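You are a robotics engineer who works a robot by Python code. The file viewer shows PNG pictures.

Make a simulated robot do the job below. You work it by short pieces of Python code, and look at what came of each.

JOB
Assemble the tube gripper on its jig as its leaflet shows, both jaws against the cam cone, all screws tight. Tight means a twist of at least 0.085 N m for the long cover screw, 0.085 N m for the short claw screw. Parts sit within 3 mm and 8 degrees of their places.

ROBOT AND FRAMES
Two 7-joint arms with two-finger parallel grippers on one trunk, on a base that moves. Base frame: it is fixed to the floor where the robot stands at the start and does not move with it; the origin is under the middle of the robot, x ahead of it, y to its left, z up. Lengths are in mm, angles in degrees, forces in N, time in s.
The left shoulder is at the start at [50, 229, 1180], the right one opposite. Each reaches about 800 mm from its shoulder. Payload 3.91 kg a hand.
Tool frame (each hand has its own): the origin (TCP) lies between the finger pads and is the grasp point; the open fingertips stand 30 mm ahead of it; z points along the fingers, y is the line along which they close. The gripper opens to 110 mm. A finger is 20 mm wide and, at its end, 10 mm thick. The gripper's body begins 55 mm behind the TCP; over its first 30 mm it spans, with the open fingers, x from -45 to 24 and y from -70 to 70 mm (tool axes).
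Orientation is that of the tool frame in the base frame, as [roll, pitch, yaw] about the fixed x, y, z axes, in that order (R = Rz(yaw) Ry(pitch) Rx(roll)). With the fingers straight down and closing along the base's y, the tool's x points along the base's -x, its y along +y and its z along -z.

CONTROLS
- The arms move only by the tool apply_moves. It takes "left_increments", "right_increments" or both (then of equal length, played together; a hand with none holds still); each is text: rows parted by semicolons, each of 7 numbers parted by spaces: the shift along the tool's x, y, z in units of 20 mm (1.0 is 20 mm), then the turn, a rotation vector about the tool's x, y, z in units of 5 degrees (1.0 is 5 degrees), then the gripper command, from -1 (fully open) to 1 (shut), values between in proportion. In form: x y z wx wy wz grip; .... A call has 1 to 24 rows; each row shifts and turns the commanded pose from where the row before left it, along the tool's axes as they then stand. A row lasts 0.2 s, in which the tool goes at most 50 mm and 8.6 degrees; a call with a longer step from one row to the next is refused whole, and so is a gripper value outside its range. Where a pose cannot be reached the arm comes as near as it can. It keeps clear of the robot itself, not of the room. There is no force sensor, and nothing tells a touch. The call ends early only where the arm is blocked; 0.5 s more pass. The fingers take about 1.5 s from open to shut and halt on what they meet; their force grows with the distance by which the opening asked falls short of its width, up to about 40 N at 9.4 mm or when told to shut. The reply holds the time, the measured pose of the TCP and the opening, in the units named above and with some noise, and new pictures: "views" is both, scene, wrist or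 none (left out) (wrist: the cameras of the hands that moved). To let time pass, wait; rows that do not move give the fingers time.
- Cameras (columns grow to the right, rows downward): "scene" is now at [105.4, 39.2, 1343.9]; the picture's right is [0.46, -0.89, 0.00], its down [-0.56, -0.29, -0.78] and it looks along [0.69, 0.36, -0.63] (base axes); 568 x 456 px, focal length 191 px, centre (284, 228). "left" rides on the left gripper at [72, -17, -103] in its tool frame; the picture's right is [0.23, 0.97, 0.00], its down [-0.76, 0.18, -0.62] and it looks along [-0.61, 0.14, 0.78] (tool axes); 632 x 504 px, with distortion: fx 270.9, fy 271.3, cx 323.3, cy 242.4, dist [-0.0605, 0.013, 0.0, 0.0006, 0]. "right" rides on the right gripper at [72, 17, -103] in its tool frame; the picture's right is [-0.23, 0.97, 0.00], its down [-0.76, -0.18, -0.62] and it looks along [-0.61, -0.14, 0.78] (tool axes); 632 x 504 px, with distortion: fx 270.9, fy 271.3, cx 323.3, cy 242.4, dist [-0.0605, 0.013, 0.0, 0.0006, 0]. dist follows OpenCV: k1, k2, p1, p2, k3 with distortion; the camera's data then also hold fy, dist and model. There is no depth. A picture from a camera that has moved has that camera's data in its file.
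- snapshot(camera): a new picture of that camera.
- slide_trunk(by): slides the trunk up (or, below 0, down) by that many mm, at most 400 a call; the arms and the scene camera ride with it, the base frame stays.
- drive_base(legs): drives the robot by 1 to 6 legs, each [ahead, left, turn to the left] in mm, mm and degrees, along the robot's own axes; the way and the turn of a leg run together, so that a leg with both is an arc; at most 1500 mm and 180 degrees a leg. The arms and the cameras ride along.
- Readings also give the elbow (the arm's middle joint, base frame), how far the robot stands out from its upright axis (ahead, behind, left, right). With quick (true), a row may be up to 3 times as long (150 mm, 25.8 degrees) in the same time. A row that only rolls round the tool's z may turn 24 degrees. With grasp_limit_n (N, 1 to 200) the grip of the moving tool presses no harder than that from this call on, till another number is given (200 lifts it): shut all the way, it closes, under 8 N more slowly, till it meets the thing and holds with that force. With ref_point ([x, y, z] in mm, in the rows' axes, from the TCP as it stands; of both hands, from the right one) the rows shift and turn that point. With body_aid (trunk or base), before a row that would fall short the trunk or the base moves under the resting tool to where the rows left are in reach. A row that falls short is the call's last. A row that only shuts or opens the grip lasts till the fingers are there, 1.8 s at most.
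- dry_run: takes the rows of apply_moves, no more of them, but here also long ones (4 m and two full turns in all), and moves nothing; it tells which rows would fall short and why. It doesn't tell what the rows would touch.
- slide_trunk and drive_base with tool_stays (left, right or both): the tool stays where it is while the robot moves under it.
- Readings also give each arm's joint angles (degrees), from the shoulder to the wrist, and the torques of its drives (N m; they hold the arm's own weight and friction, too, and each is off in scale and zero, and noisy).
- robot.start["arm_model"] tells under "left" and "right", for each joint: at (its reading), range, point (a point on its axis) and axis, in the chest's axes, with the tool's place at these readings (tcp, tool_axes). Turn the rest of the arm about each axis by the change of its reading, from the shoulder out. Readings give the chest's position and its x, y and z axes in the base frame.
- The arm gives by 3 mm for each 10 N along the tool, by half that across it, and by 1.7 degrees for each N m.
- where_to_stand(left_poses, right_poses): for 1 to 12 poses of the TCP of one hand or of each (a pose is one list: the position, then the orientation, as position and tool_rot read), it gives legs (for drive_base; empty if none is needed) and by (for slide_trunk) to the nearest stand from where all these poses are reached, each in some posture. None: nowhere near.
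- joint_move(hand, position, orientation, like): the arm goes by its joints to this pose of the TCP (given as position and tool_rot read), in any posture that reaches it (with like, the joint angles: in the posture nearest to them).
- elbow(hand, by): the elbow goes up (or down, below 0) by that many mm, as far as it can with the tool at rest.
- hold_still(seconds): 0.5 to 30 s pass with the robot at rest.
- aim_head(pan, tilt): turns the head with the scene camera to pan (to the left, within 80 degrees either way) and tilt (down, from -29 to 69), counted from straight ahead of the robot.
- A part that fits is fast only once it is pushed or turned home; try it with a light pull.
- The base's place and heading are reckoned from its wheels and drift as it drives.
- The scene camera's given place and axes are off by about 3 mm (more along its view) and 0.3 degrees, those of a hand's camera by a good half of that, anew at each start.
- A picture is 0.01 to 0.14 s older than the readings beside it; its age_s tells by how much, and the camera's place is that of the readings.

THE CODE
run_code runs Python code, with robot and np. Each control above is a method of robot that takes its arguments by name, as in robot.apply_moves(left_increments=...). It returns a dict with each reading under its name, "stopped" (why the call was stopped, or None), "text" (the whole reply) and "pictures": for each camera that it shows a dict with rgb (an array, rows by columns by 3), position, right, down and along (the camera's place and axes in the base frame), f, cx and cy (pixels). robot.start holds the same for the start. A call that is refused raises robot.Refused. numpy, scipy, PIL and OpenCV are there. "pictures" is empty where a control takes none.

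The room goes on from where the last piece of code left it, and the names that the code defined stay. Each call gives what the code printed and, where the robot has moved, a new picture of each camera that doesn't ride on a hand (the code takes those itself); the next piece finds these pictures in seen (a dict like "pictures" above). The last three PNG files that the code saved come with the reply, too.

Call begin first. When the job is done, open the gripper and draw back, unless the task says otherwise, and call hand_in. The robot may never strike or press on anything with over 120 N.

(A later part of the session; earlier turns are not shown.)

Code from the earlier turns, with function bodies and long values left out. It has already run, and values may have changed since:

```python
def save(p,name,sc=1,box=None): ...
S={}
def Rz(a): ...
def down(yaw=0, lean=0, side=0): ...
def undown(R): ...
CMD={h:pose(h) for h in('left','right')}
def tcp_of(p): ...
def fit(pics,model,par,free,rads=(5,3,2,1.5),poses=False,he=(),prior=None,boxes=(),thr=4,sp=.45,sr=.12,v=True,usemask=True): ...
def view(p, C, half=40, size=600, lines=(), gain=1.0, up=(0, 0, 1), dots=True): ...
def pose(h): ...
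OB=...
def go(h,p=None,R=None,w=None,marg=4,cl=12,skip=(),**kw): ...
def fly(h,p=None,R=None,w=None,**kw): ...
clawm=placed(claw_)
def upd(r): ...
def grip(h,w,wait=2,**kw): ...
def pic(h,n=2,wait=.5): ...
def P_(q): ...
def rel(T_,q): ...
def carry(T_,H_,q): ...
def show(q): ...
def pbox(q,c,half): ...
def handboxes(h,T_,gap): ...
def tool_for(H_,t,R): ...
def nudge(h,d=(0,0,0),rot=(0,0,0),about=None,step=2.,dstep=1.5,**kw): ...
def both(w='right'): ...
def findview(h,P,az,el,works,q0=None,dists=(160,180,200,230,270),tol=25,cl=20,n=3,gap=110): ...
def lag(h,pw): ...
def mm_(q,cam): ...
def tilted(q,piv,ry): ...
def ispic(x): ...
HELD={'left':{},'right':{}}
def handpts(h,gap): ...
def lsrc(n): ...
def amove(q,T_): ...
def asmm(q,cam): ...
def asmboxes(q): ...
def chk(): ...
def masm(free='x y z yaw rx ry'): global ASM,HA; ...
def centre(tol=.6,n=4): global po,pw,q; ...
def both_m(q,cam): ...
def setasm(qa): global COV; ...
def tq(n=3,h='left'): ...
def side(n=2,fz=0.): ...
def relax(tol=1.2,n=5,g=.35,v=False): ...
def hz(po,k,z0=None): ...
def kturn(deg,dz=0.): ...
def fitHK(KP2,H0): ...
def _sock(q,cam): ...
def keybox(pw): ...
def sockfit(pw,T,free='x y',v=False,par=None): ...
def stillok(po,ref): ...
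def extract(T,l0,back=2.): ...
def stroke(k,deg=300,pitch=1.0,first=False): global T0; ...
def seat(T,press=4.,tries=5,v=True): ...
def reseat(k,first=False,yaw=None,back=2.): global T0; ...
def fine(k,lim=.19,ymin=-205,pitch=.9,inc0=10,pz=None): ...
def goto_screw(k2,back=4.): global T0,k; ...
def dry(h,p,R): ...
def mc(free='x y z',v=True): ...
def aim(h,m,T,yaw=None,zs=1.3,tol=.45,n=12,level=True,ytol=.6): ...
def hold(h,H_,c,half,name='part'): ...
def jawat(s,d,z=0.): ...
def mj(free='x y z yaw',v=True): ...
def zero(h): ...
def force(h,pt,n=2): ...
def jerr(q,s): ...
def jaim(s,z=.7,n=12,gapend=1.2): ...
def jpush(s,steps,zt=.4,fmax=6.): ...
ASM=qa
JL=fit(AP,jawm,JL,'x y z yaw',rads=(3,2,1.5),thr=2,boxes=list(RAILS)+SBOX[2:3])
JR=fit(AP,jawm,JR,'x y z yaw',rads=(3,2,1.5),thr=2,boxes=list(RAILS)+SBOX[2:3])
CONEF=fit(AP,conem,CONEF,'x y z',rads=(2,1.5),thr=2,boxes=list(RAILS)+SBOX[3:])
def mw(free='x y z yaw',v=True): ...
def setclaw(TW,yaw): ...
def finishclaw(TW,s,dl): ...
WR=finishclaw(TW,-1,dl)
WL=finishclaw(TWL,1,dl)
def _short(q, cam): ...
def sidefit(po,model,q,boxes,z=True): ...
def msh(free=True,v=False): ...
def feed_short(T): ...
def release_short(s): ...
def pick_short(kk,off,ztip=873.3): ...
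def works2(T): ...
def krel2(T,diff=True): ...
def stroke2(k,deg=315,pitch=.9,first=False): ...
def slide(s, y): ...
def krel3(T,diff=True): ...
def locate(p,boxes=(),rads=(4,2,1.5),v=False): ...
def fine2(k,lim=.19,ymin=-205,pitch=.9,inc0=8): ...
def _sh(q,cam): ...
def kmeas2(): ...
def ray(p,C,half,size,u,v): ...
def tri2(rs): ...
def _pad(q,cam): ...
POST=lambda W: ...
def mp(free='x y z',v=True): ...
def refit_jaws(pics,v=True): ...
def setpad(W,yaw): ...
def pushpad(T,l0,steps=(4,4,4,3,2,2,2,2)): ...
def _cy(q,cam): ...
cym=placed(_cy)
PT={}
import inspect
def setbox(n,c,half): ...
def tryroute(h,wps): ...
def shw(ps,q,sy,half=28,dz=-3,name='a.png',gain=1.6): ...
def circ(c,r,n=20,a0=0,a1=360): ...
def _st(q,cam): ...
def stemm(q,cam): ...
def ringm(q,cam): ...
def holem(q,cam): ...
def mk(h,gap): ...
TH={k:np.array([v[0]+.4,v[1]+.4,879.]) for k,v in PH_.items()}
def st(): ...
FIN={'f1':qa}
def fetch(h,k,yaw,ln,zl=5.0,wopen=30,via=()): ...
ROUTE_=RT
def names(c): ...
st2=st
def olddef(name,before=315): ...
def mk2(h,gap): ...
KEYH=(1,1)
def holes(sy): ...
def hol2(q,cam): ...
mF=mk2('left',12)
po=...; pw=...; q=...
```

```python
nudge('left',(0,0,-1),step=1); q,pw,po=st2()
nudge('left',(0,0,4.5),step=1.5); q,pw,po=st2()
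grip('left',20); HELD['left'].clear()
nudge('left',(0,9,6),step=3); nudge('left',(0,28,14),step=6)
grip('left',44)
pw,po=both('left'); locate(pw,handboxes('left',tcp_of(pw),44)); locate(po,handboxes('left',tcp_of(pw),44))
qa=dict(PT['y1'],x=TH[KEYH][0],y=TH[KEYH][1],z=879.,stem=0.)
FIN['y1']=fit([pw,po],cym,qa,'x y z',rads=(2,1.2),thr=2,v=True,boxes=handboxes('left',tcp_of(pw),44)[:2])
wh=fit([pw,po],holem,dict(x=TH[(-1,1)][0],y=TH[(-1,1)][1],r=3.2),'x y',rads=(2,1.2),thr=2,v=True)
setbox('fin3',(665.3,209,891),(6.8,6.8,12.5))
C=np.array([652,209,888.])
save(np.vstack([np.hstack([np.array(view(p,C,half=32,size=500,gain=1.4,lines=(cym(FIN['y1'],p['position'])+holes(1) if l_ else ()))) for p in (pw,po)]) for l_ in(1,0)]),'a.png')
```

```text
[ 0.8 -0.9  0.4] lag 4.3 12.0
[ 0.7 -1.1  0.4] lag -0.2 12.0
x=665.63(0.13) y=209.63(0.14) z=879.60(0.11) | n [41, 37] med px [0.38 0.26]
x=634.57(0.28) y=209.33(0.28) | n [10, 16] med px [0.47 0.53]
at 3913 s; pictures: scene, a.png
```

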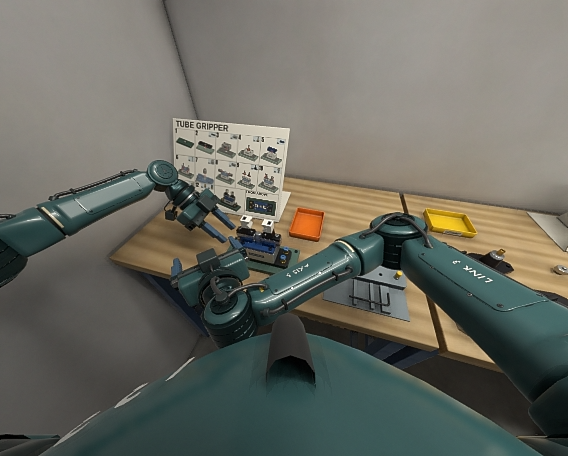

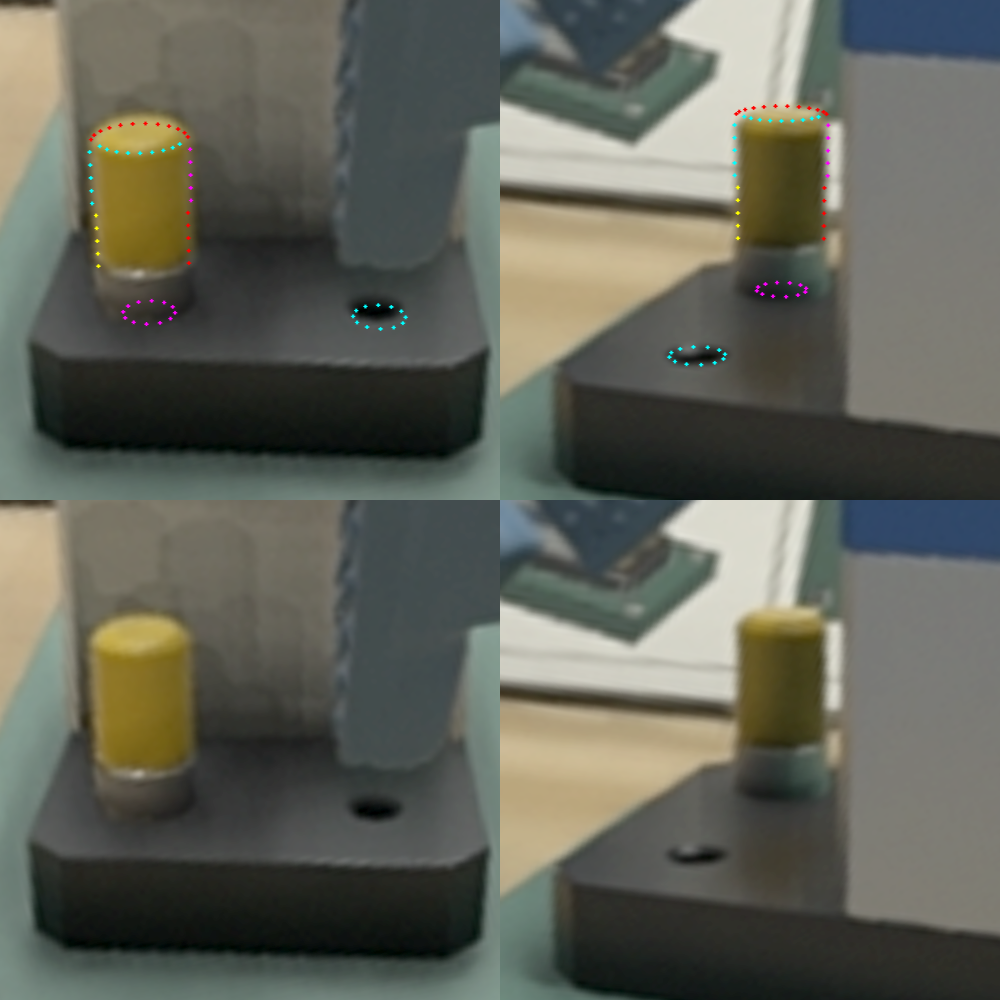

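```python
fly('left',(660,290,985),down(-90,40),step=15); fly('left',(655,275,1090),down(-90,40))
for p_,R_ in ROUTE_[::-1][1:]+[((600,-430,1070),down(55,15))]:
    fly('right',p_,R_,step=25)
fly('left',(655,150,1130),down(-90,35)); fly('left',(655,-30,1120),down(-80,35))
setbox('fit',(668.7,-226.6,872.5),(7,7,22.5))
qg,pr=fetch('left','y2',-75,37,zl=4.8,wopen=28,via=[((660,-140,1000),None)])
print(S['left_joint angles'])
```

```text
located left n 0 vs reading [0. 0. 0.] [ 0. -0. -0.]
side {'s': np.float64(0.7791012087307118), 'dz': 0.0}
err [0.5 0.2 1.3] lat 0.5 side 0.4
err [0.6 0.2 0.6] lat 0.6 side -0.6
err [-0.2  0.2  0.1] lat -0.2 side -0.3
[78.9, -14.7, -98.8, 70.5, 85.4, -44.0, -5.7]
at 3949 s; pictures: scene, a.png
```

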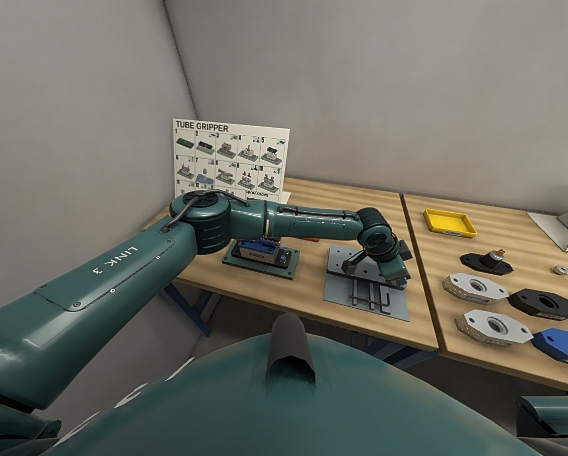

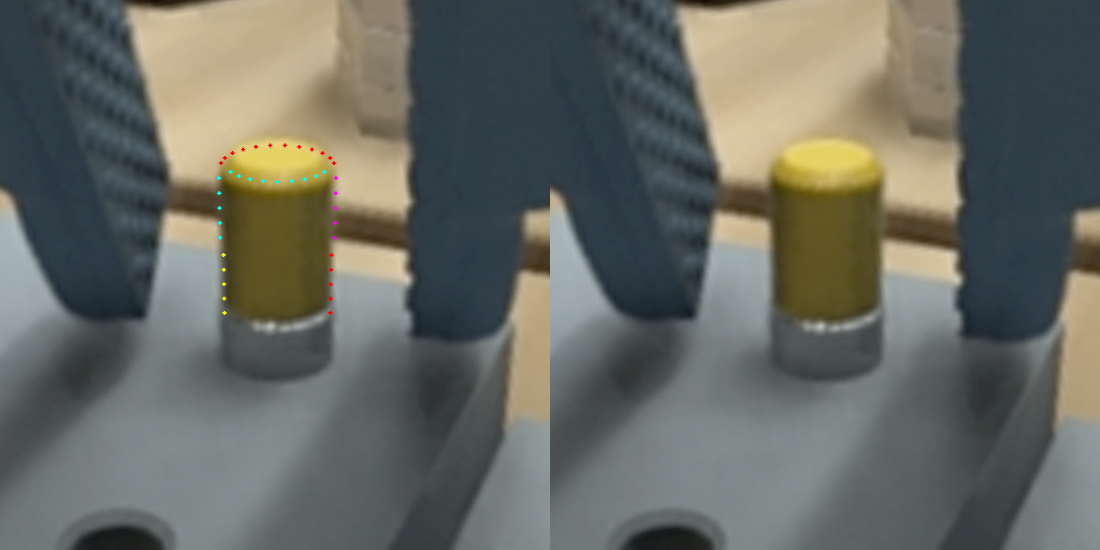

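```python
g=grip('left',0,grasp_limit_n=25); pb=pic('left'); print('gap',g)
qf=dict(qg,rx=0.,ry=0.,rs=2.9,yaw=15.); HF=rel(tcp_of(pb),qf); print(HF[0])
go('left',CMD['left'][0]+[0,0,14],step=2,cl=2,skip=('fit','keyst','rack'),marg=2)
go('left',CMD['left'][0]+[0,0,30],step=6,cl=2,skip=('fit','keyst','rack'),marg=2)
hold('left',HF,(0,0,8),(6.5,6.5,16),'silencer'); OB.pop('fit'); print(S['left_finger_gap'])
fly('left',(660,-140,1010),down(-75,37),step=20); fly('left',(655,-30,1120),down(-80,35)); fly('left',(655,150,1130),down(-90,35)); fly('left',(650,275,1090),down(-90,37))
for p_,R_ in ROUTE_[:-1]+[((525,211,982),down(46,70))]:
    fly('right',p_,R_,w=110,step=25)
KEYH=(-1,1); Th=TH[KEYH]
pt,Rt=tool_for(HF,Th+[0,24,18],Rz(0)); print(pt,undown(Rt))
fly('left',pt+[0,35,50],Rt,step=20); fly('left',pt+[0,15,8],Rt,step=12,cl=8); fly('left',pt,Rt,step=6,cl=6)
pw,po=both('left'); q1=carry(tcp_of(pw),HF,qf); bx=[pbox(q1,(0,0,7),(8,8,16))]
locate(pw,bx+handboxes('left',tcp_of(pw),12),v=True); locate(po,bx+handboxes('left',tcp_of(pw),12),v=True)
q1=carry(tcp_of(pw),HF,qf); print(show(q1))
q2=fit([pw,po],stemm,q1,'x y z',rads=(3,2,1.2),thr=2,v=True)
shw([pw,po],q2,1,half=36,gain=1.3)
```

```text
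gap 11.8
[11.91 -0.05 35.49]
11.8
[635.11 245.35 932.52] [-90.25  36.95   0.27]
located left n 108 vs reading [ 1.79 -0.95 -0.03] [-0.05 -0.2   0.12]
located right n 420 vs reading [ 1.35 -0.5  -0.17] [-0.05 -0.01  0.03]
x 637.75 y 232.32 z 898.45 yaw 0.25 rx -0.15 ry -0.13
x=637.63(0.12) y=231.80(0.18) z=897.94(0.17) | n [15, 21] med px [0.29 0.13]
at 3979 s; pictures: scene, a.png
```

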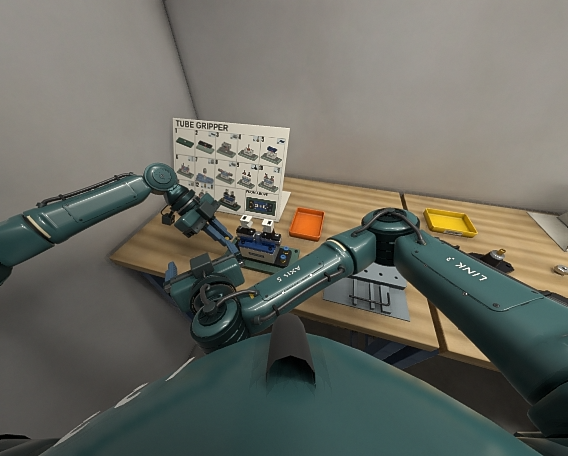

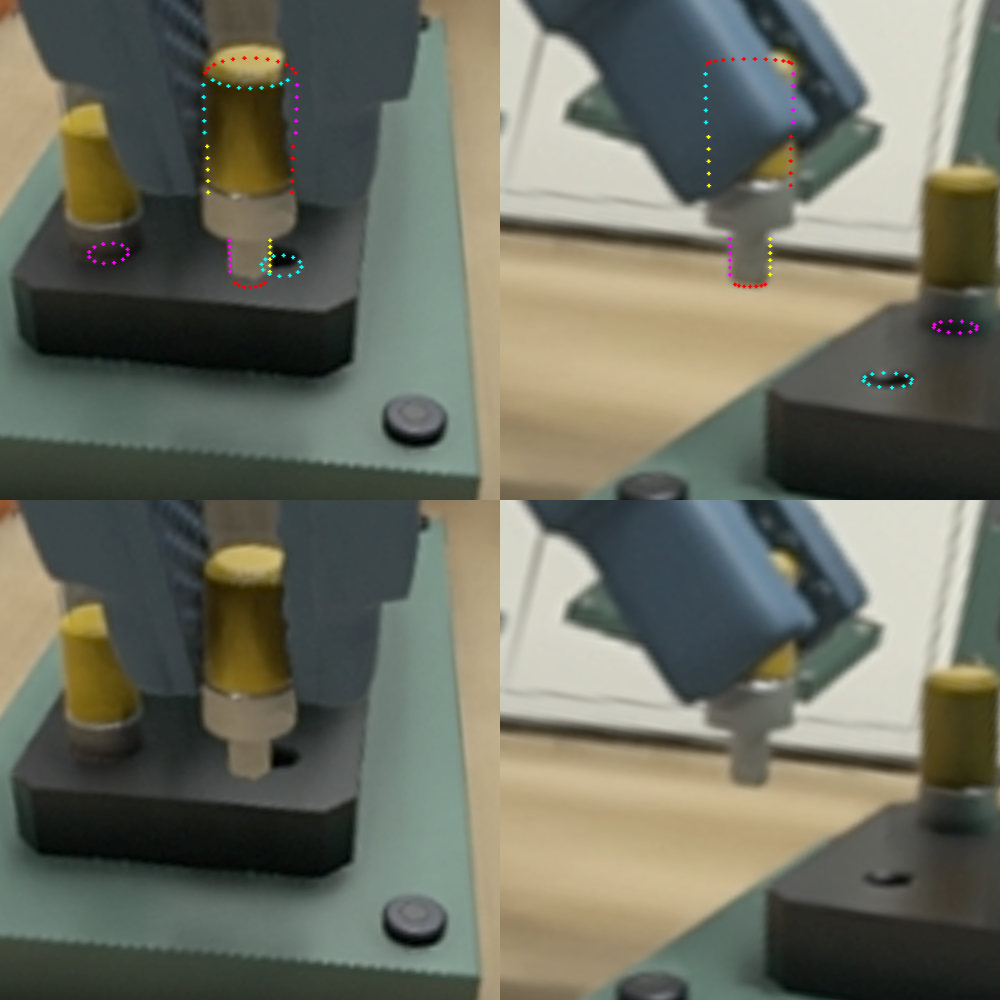

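```python
q2['z']+=.4; qf=dict(q2); HF=rel(tcp_of(pw),q2); print(HF[0]); TH[KEYH]=np.array([635.5,209.4,879.])
LOG=[]
e_=P_(q2)[0]-TH[KEYH]; nudge('left',(-e_[0]*.9,-e_[1]+2.5,-5),step=3)
q,pw,po=aim('left',mF,TH[KEYH]+[0,0,8],zs=1.7,tol=.45,level=False,n=10); print(LOG, 'lag',lag('left',pw))
shw([pw,po],q,1,half=16,gain=1.7,dz=-5)
```

```text
[11.56 -0.17 35.88]
aim [0.5 2.5 4.3] [-0.2  1.1  3.4] [0.  0.3 2.4]
[0.13, -0.01, 0.09] lag -0.5330891447484873
at 3983 s; pictures: scene, a.png
```

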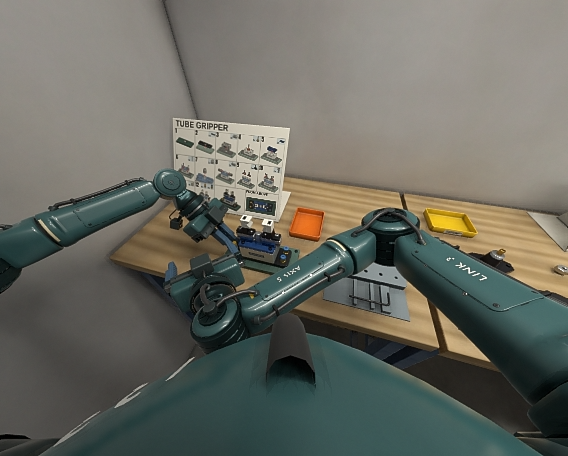

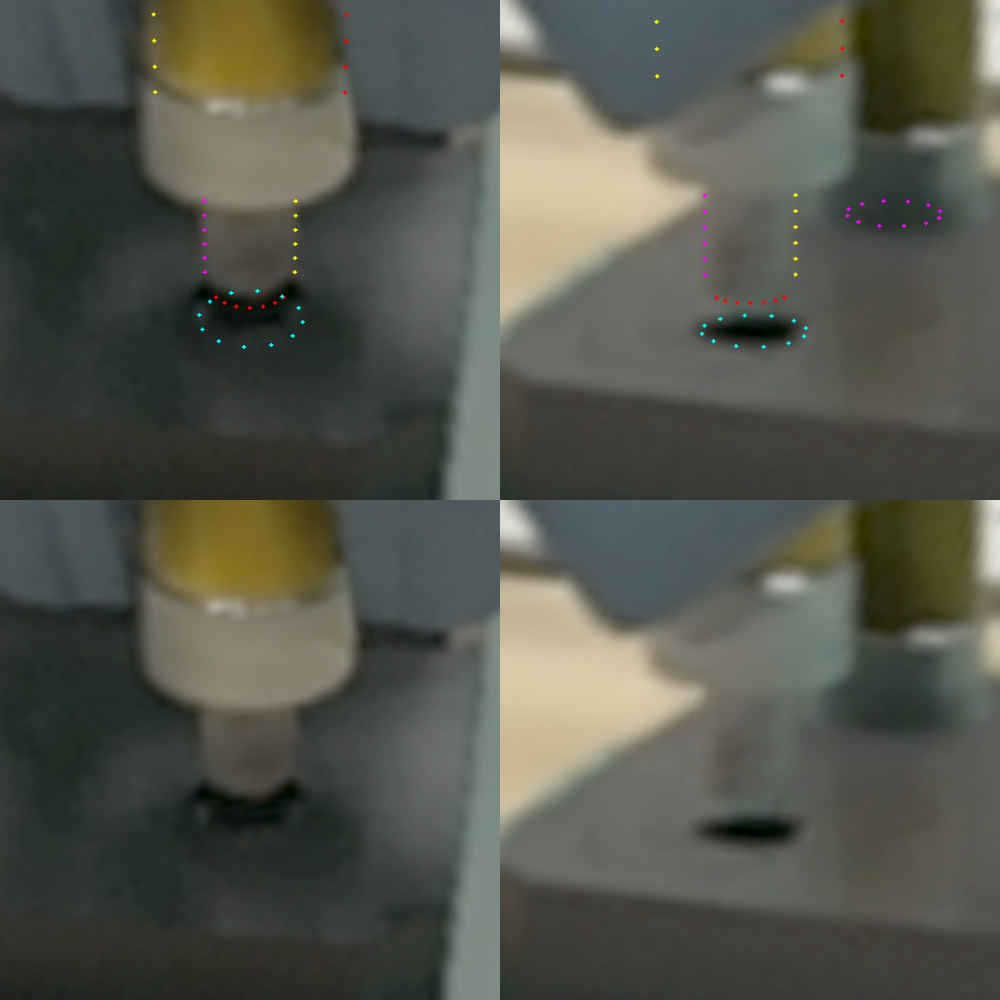

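```python
for i in range(18):
    nudge('left',(0,0,-1),step=1); q,pw,po=st2()
    e_=P_(q)[0]-TH[KEYH]
    if lag('left',pw)>(3.8 if e_[2]<1.6 else 2.4): break
shw([pw,po],q,1,half=20,gain=1.7,dz=5)
```

```text
[-1.1 -0.3  9.1] lag -0.9 11.8
[ 0.1 -0.1  8. ] lag -0.9 11.8
[-0.4 -0.1  7.7] lag -0.2 11.8
[-0.1  0.1  5.9] lag -1.0 11.8
[-0.2  0.2  4.8] lag -1.1 11.8
[-0.1  0.1  4.9] lag -0.0 11.8
[-0.1  0.3  3.8] lag -0.2 11.8
[-0.5  0.3  3. ] lag 0.1 11.8
[-0.4  0.5  1.4] lag -0.5 11.8
[-0.1  0.3  0.4] lag -0.5 11.8
[ 0.2 -0.6 -0.4] lag -0.3 11.8
[-0.   0.1 -0.4] lag 0.7 11.8
[-0.1  0.1 -0.4] lag 1.7 11.8
[ 0.  -0.2 -0.4] lag 2.7 11.8
[-0.2  0.6 -0.4] lag 3.7 11.8
[ 0.  -0.2 -0.4] lag 4.7 11.8
at 3998 s; pictures: scene, a.png
```

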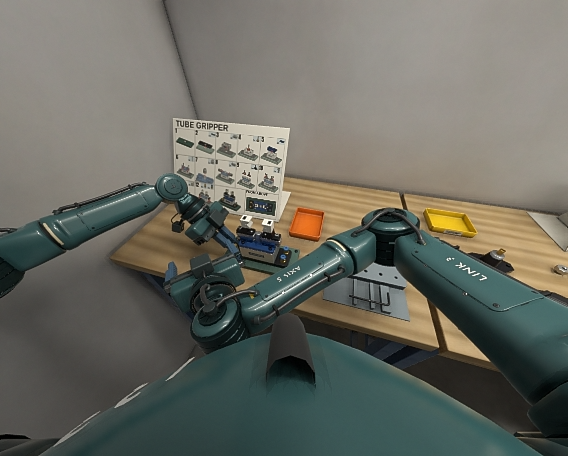

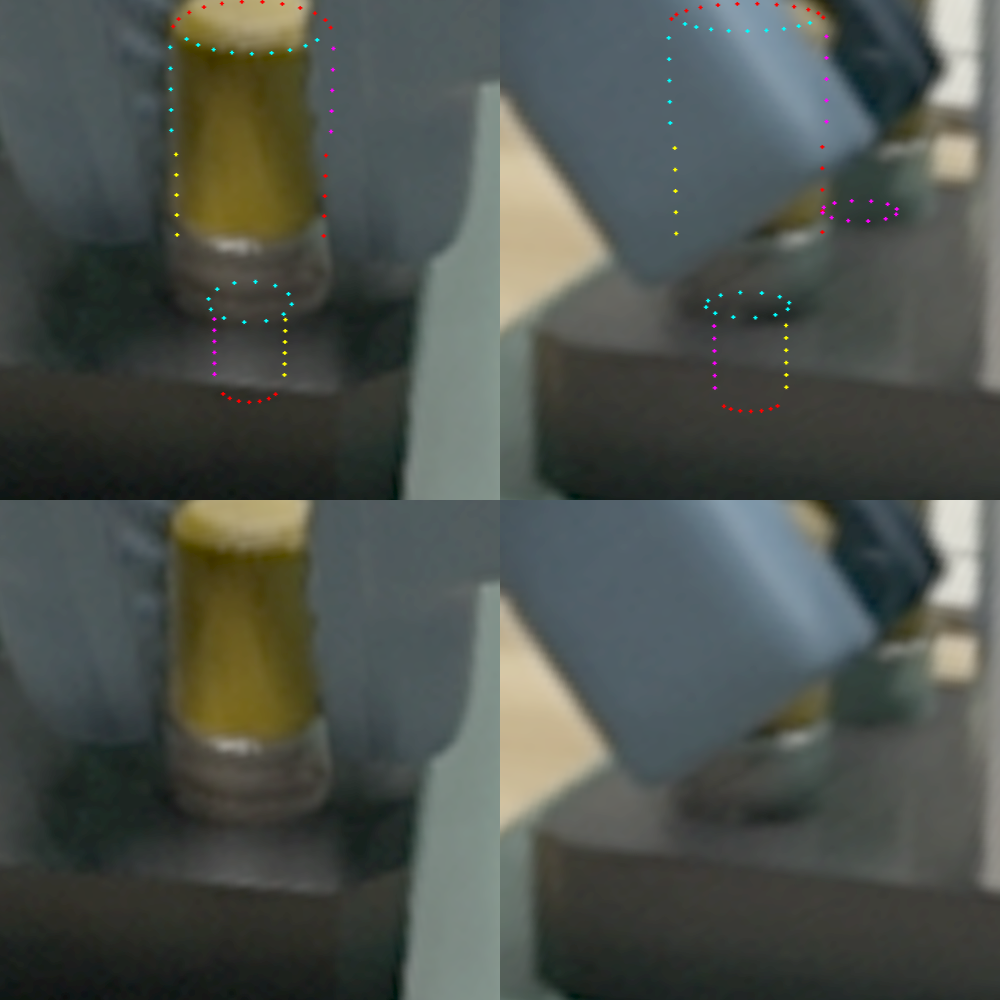

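```python
nudge('left',(0,0,4.7),step=1.5); q,pw,po=st2()
grip('left',18.5); HELD['left'].clear()
nudge('left',(0,9,6),step=3); nudge('left',(0,30,15),step=6)
grip('left',70); nudge('left',(15,0,0),step=6)
pw,po=both('left'); locate(pw,handboxes('left',tcp_of(pw),70)); locate(po,handboxes('left',tcp_of(pw),70))
for k_,kh in (('y1',(1,1)),('y2',(-1,1))):
    qa=dict(PT['y1'],x=TH[kh][0],y=TH[kh][1],z=879.,stem=0.)
    FIN[k_]=fit([pw,po],cym,qa,'x y z',rads=(2,1.2),thr=2,v=True,boxes=handboxes('left',tcp_of(pw),70)[:2])
setbox('fin4',(635.5,209,891),(6.8,6.8,12.5))
C=np.array([650,209,888.])
save(np.hstack([np.array(view(p,C,half=34,size=600,gain=1.4)) for p in (pw,po)]),'a.png')
save(po,'b.png',1.5)
```

```text
[ 0.2 -0.5 -0.5] lag -0.1 11.8
x=665.42(0.12) y=209.51(0.15) z=879.66(0.11) | n [38, 35] med px [0.36 0.24]
x=635.70(0.14) y=209.12(0.14) z=879.31(0.11) | n [39, 40] med px [0.31 0.49]
at 4006 s; pictures: scene, a.png, b.png
```

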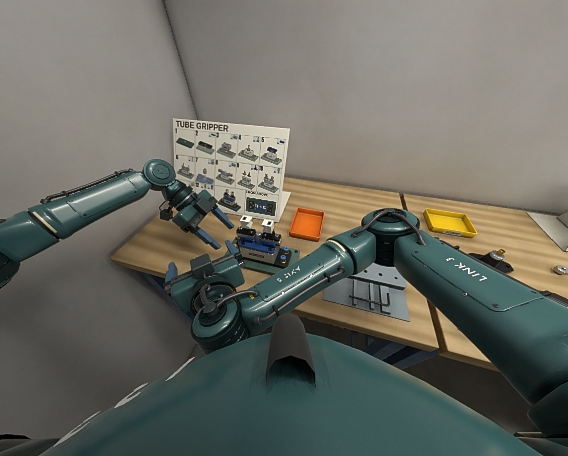

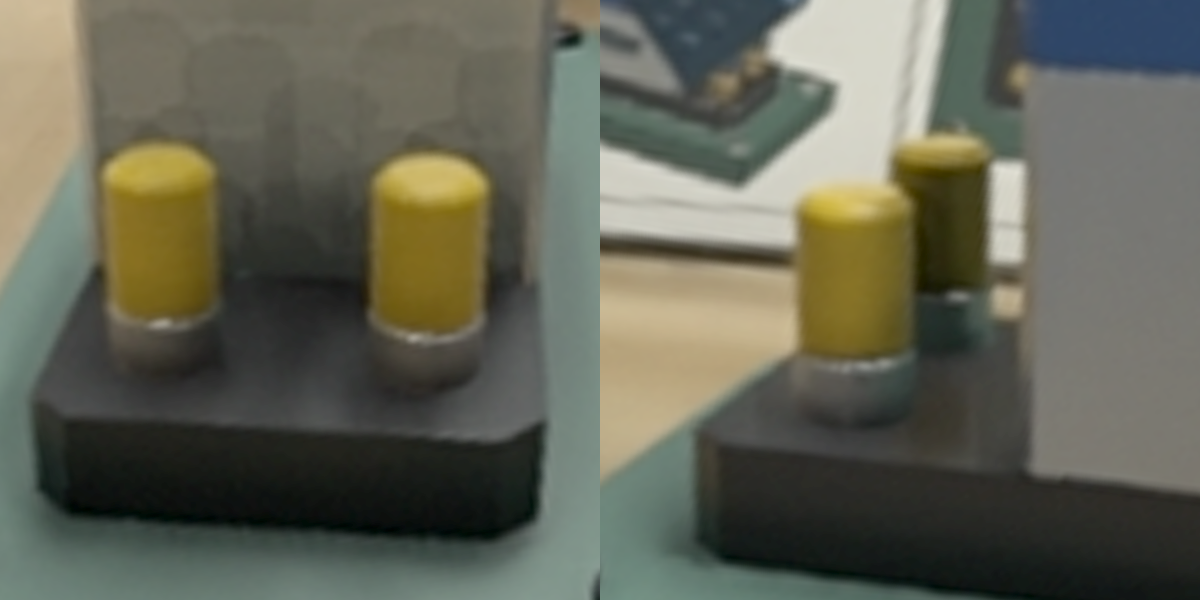

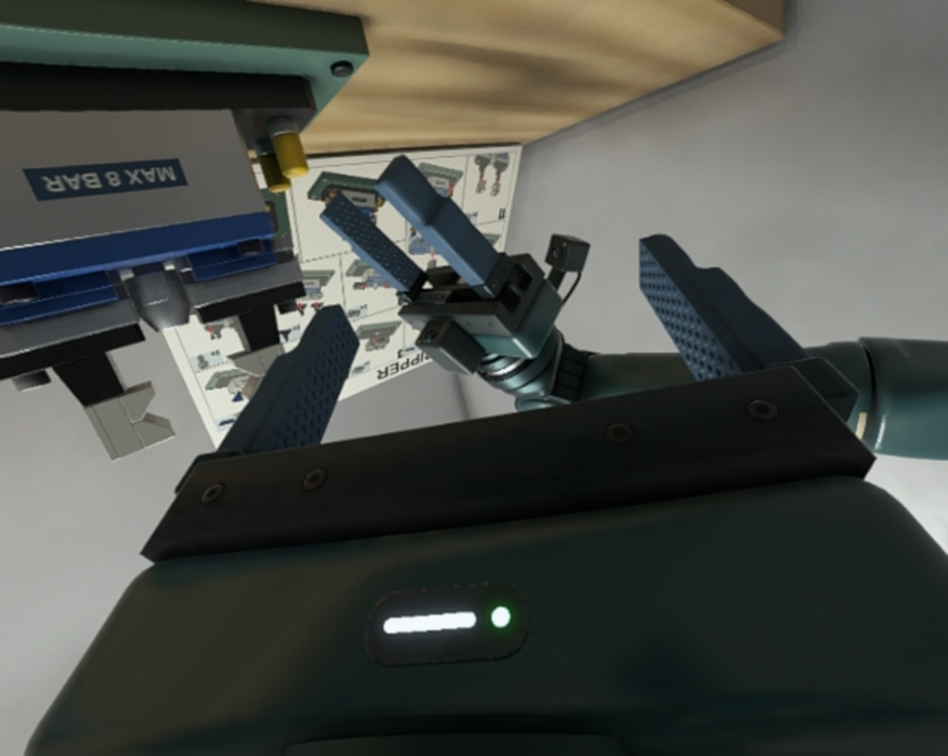

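```python
fly('left',(660,295,990),down(-90,37),step=15); fly('left',(655,300,1090),down(-90,35))
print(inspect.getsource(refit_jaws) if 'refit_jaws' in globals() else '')
for nm in('jerr','slide','jaw_'):
    d_=olddef(nm,400); print(d_ and d_[1])
print(show(JL),show(JR),show(CONEF))
res=findview('right',(650,138,950),0,8,[(CMD['left'][0],CMD['left'][1],70)],dists=(150,170,190,210),tol=16,cl=16,n=5)
```

```text
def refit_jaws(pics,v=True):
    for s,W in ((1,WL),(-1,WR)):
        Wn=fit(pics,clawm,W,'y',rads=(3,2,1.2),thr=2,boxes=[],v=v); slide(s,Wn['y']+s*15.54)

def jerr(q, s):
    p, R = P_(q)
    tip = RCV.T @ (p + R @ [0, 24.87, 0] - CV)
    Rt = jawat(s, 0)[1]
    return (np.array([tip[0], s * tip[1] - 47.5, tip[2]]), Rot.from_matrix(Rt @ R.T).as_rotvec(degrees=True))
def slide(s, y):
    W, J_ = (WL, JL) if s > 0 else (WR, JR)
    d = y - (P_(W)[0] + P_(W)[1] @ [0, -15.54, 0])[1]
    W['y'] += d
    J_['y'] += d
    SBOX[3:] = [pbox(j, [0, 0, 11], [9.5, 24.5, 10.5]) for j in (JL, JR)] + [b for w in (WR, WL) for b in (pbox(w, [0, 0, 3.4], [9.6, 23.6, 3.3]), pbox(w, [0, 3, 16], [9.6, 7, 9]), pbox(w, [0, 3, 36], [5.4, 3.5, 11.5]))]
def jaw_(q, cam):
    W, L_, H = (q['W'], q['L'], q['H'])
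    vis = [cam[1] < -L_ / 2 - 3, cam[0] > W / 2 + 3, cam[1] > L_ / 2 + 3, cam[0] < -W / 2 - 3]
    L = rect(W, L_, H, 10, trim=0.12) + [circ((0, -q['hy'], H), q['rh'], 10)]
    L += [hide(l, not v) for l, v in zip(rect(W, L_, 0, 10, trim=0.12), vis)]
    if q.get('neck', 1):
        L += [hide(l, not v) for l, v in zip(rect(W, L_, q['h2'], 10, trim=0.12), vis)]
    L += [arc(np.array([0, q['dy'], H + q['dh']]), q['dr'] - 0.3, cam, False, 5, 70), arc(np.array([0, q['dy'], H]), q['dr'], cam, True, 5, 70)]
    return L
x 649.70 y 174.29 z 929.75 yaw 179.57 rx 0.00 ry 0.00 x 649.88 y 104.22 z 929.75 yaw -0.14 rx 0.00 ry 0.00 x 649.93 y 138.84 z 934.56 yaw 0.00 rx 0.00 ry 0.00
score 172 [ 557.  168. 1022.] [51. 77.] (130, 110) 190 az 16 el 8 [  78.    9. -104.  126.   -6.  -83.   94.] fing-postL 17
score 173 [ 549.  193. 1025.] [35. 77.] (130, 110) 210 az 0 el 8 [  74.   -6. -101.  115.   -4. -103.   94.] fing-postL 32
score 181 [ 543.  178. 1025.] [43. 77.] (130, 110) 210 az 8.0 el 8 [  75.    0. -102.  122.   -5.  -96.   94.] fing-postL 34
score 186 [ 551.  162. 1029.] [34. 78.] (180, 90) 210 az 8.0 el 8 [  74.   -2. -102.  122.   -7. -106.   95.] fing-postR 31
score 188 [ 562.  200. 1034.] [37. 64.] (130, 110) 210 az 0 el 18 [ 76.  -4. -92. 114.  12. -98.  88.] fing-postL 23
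at 4009 s; pictures: scene
```

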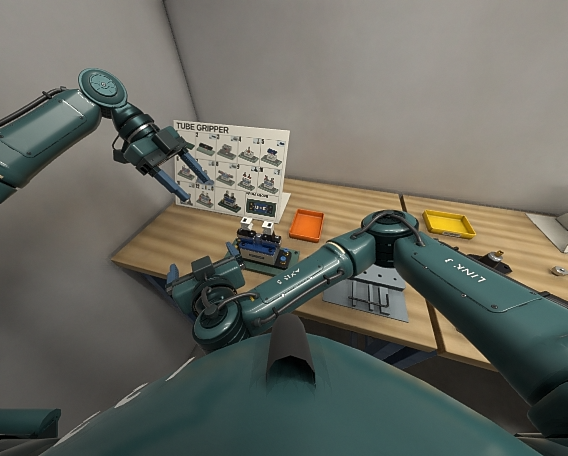

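```python
fly('right',(549,193,1022),down(35,77),step=15)
pA=pic('right'); locate(pA,v=True); print(pA['position'])
save(np.array(view(pA,np.array([650,138.6,950.]),half=24,size=900,gain=1.3)),'a.png')
save(np.array(view(pA,np.array([650,138.6,935.]),half=95,size=1000,gain=1.3)),'b.png')
```

```text
located right n 347 vs reading [ 0.62  0.01 -0.29] [-0.17  0.03  0.07]
[441.2  139.09 974.66]
at 4011 s; pictures: scene, a.png, b.png
```

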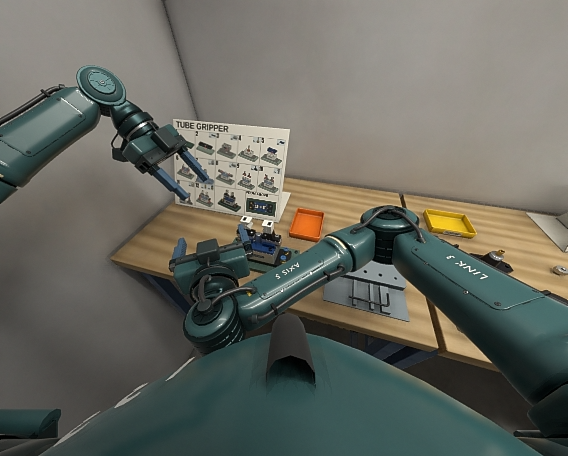

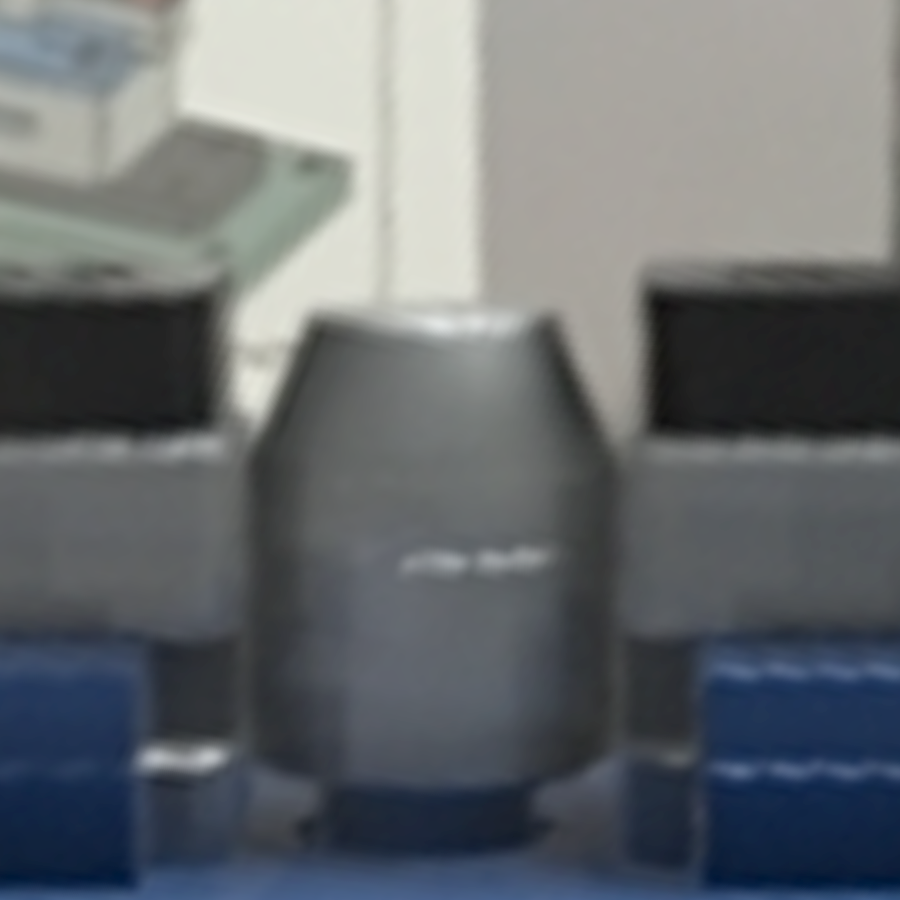

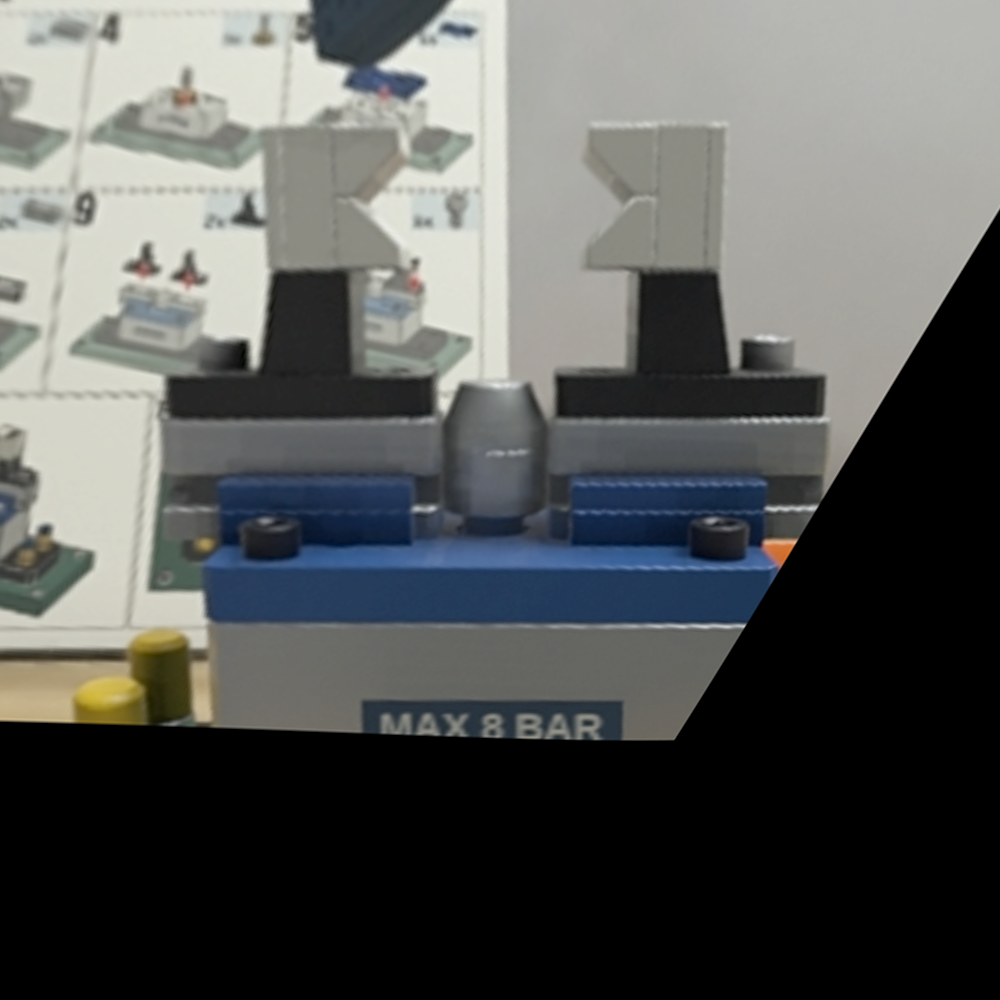

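```python
fly('right',(530,200,1000),down(42,70),step=12)
pB=pic('right'); locate(pB,v=True)
refit_jaws([pA,pB]); print(jerr(JL,1)[0].round(2),jerr(JR,-1)[0].round(2))
A3=fit([pA,pB],both_m,ASM,'x y z yaw rx ry',rads=(2,1.2),thr=3,v=True); print(show(A3))
fly('left',(650,290,1075),down(-40,40),step=15,w=110)
print(S['left_joint angles'])
pL=pic('left'); save(pL,'a.png',1.6); save(pB,'b.png',1.6)
```

```text
located right n 443 vs reading [ 1.   -1.2  -0.91] [-0.11 -0.1  -0.07]
y=175.24(0.09) | n [107, 89] med px [0.45 0.3 ]
y=103.57(0.09) | n [104, 91] med px [0.45 0.52]
[ -0.51 -35.34   0.2 ] [  0.04 -37.14   0.2 ]
x=649.74(0.27) y=138.57(0.13) z=866.41(0.08) yaw=-0.83(0.32) rx=-0.01(0.08) ry=0.05(0.12) | n [114, 226] med px [0.52 0.36]
x 649.74 y 138.57 z 866.41 yaw -0.83 rx -0.01 ry 0.05
[82.5, 64.3, -69.9, 108.5, 99.7, -64.3, -12.8]
at 4015 s; pictures: scene, a.png, b.png
```

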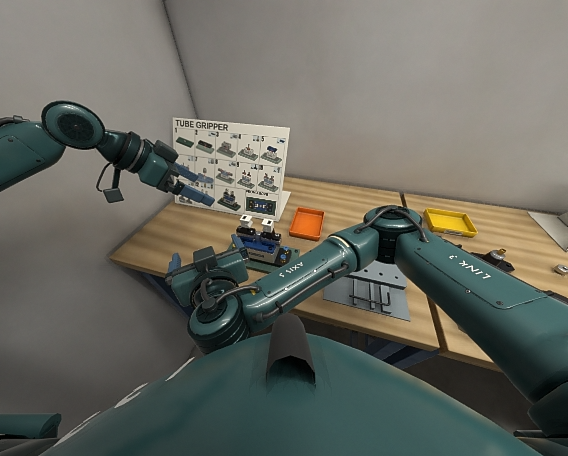

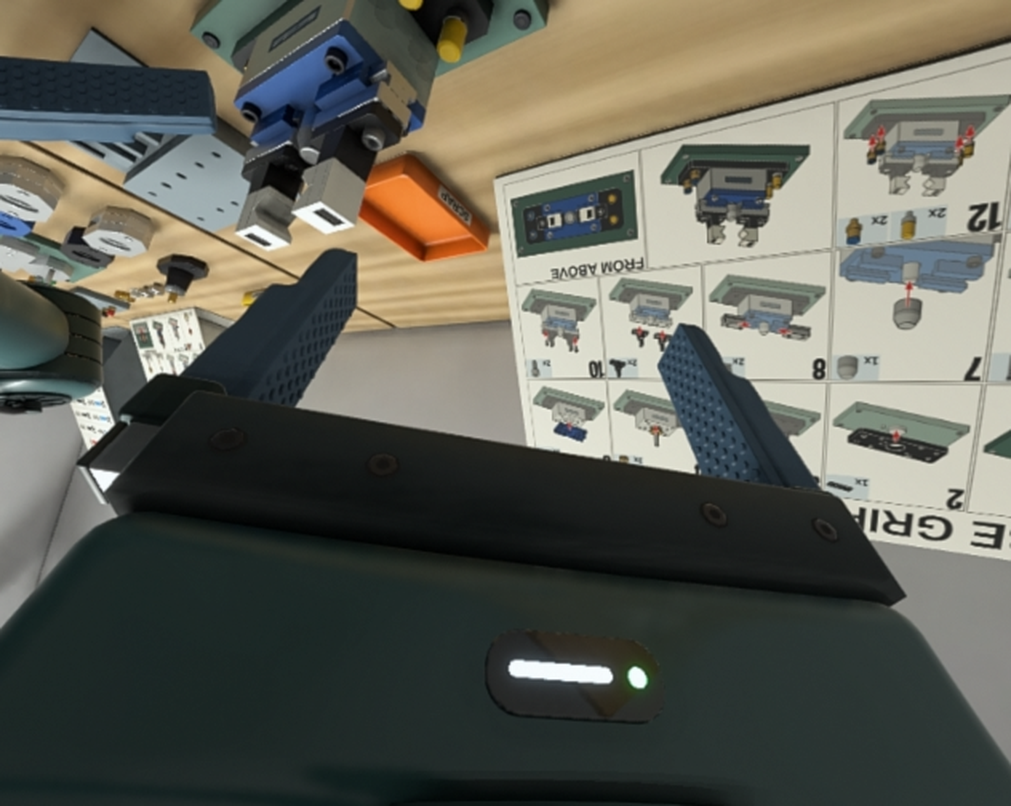

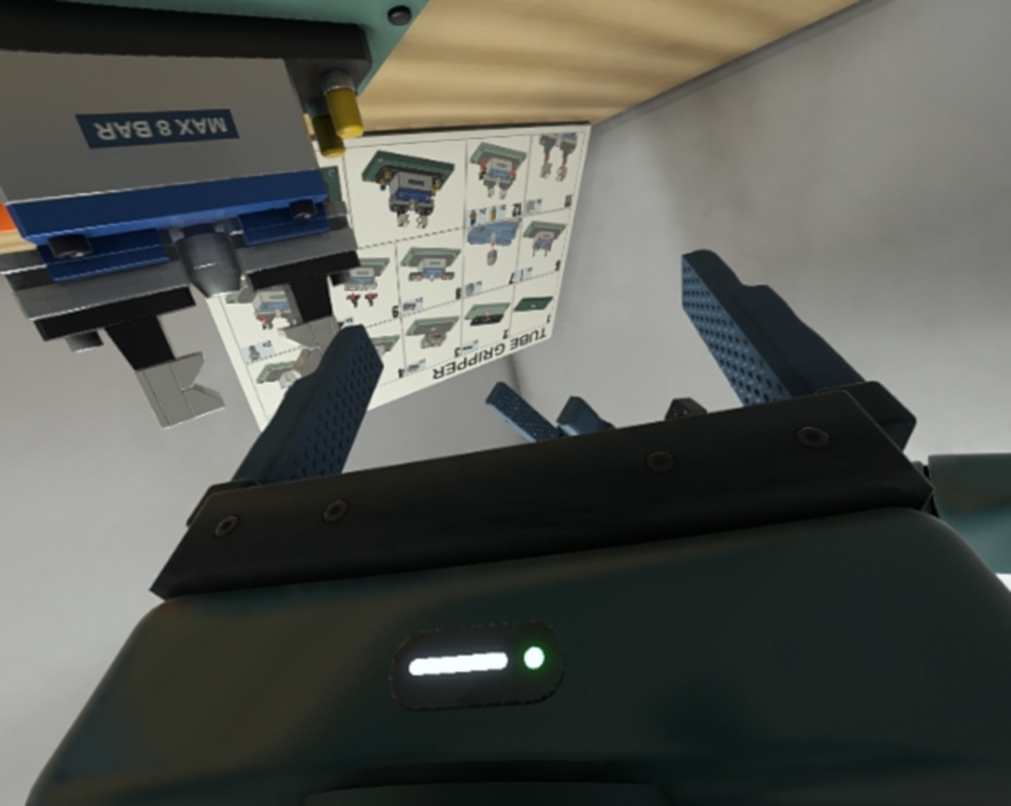

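```python
C=np.array([650,139,960.])
im1=np.array(view(pA,C,half=70,size=1000,gain=1.3,lines=clawm(WL,pA['position'])+clawm(WR,pA['position'])))
save(im1,'a.png')
print(show(WL),show(WR),show(JL),show(JR))
print([n_ for n_ in('proj','project','prj','px') if n_ in globals()])
im2=np.array(view(pA,np.array([640.3,139,945.]),half=70,size=1400)).astype(float).mean(2)
import matplotlib
```

```text
x 649.71 y 175.24 z 951.80 yaw 179.94 rx 0.00 ry 0.00 x 649.42 y 103.57 z 951.80 yaw 0.97 rx 0.00 ry 0.00 x 649.70 y 175.63 z 929.75 yaw 179.57 rx 0.00 ry 0.00 x 649.88 y 103.37 z 929.75 yaw -0.14 rx 0.00 ry 0.00
['proj']
Traceback (most recent call last):
  File "code366", line 7, in <module>
    import matplotlib
ModuleNotFoundError: No module named 'matplotlib'
at 4015 s; pictures: a.png
```

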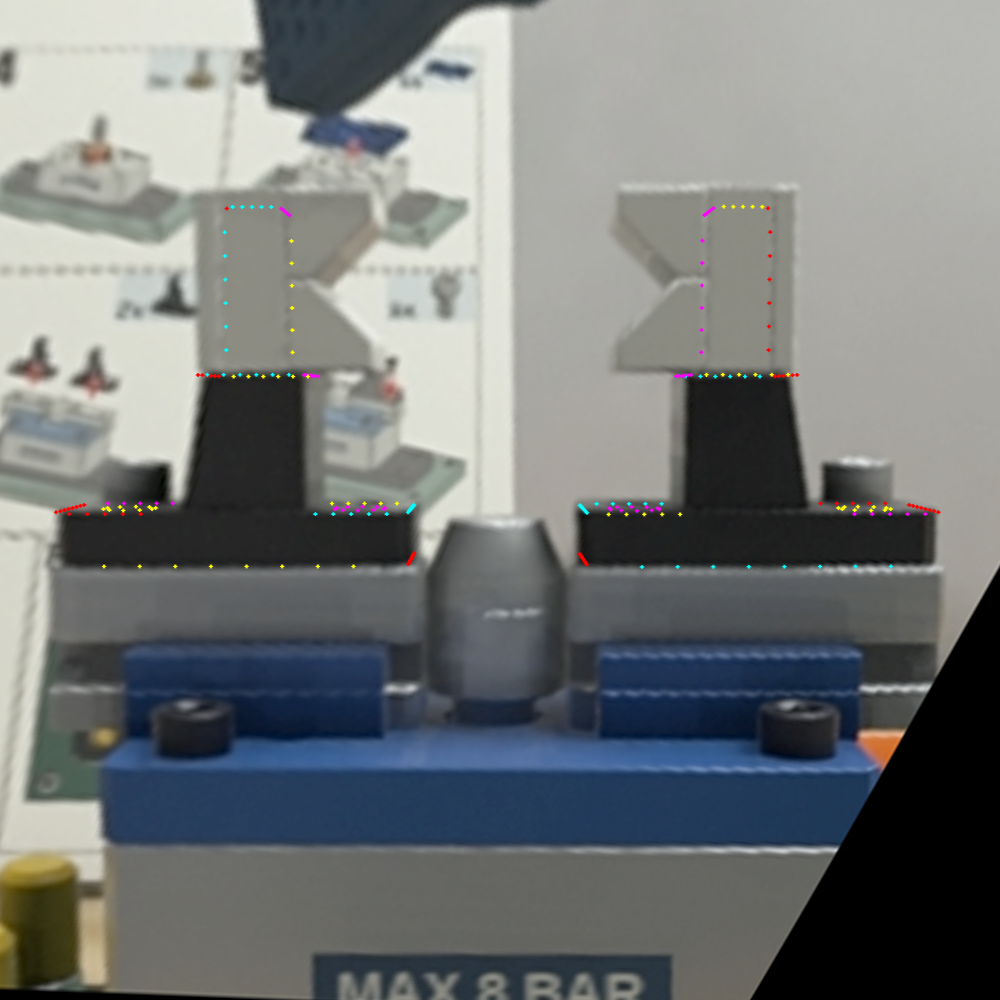

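```python
fly('left',(640,330,1100),down(-70,30),step=20)
ims=[]; PS=[]
for lc in(149.2,129.0):
    fly('right',(552,193+lc-139.1,1018),down(35,77),step=10); upd(robot.hold_still(seconds=.5))
    p=pic('right',4) if 'n' in inspect.signature(pic).parameters else pic('right'); locate(p); print(p['position']); PS.append(p)
    im=np.array(view(p,np.array([650,139,945.]),half=16,size=640)); ims.append(im)
    pr_=im[290:380].astype(float).mean((0,2)); c_=120 if lc>139 else 520
    print(np.round(pr_[c_-60:c_+61:6]))
save(np.hstack(ims),'a.png')
```

```text
[445.67 147.68 971.31]
[76. 77. 78. 80. 81. 80. 78. 74. 68. 58. 49. 43. 40. 40. 41. 43. 45. 49. 54. 59. 64.]
[444.16 126.42 972.43]
[48. 45. 43. 41. 39. 37. 38. 41. 48. 57. 64. 69. 72. 75. 77. 78. 78. 78. 78. 78. 78.]
at 4020 s; pictures: scene, a.png
```

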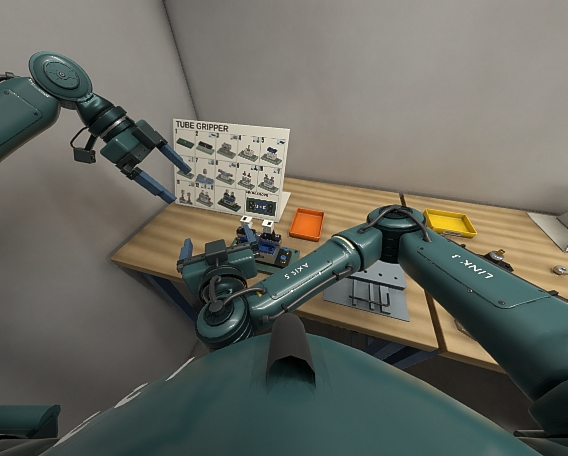

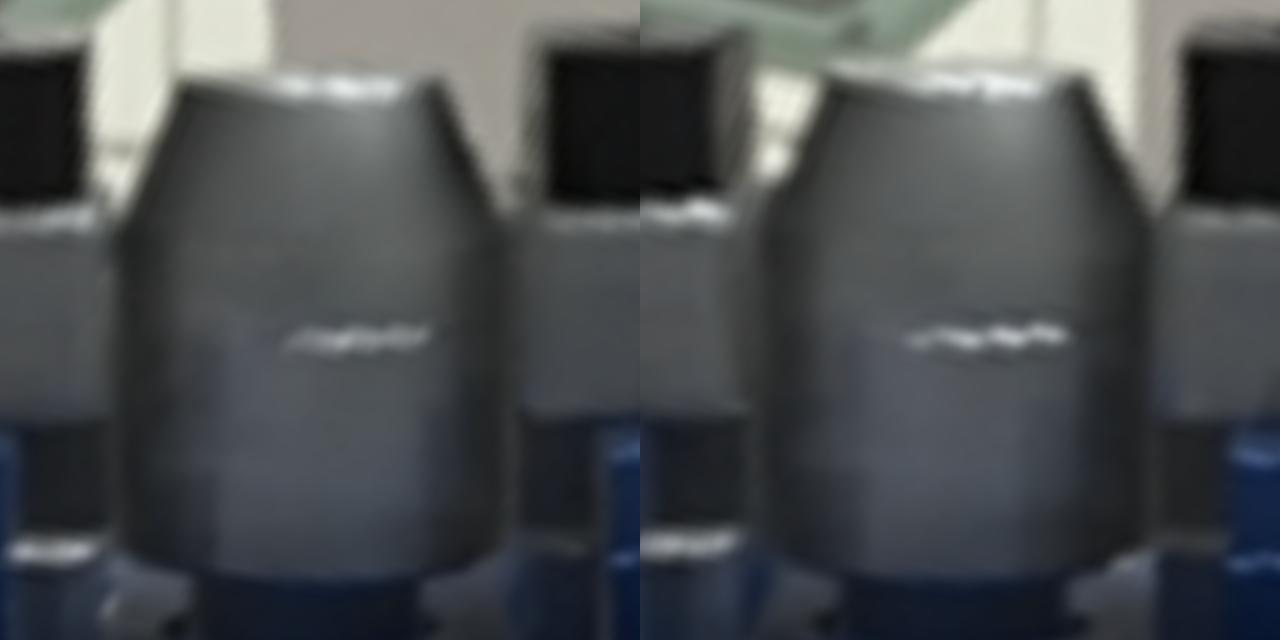

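```python
fly('right',(548,150,1040),down(48,66),step=15)
for p_,R_ in [((605,70,1060),down(48,52)),((660,-20,1050),down(58,45))]:
    fly('right',p_,R_,step=20)
pC=pic('right'); locate(pC)
save(np.array(view(pC,np.array([650,138,925.]),half=115,size=900,gain=1.2)),'a.png')
fly('right',(640,-200,1070),down(60,30)); pD=pic('right'); save(pD,'b.png',1.4)
fly('right',(590,-430,1090),down(55,15))
fly('left',(560,380,1130),down(-70,20),w=110)
print(S['left_finger_gap'],S['right_finger_gap'],pose('left')[0].round(),pose('right')[0].round())
upd(robot.hold_still(seconds=3))
sc=robot.snapshot(camera='scene'); save(sc['pictures']['scene']['rgb'],'c.png',3,box=(130,100,568,380))
```

```text
110.1 109.7 [ 560.  381. 1130.] [ 590. -429. 1089.]
at 4036 s; pictures: scene, a.png, b.png, c.png
```

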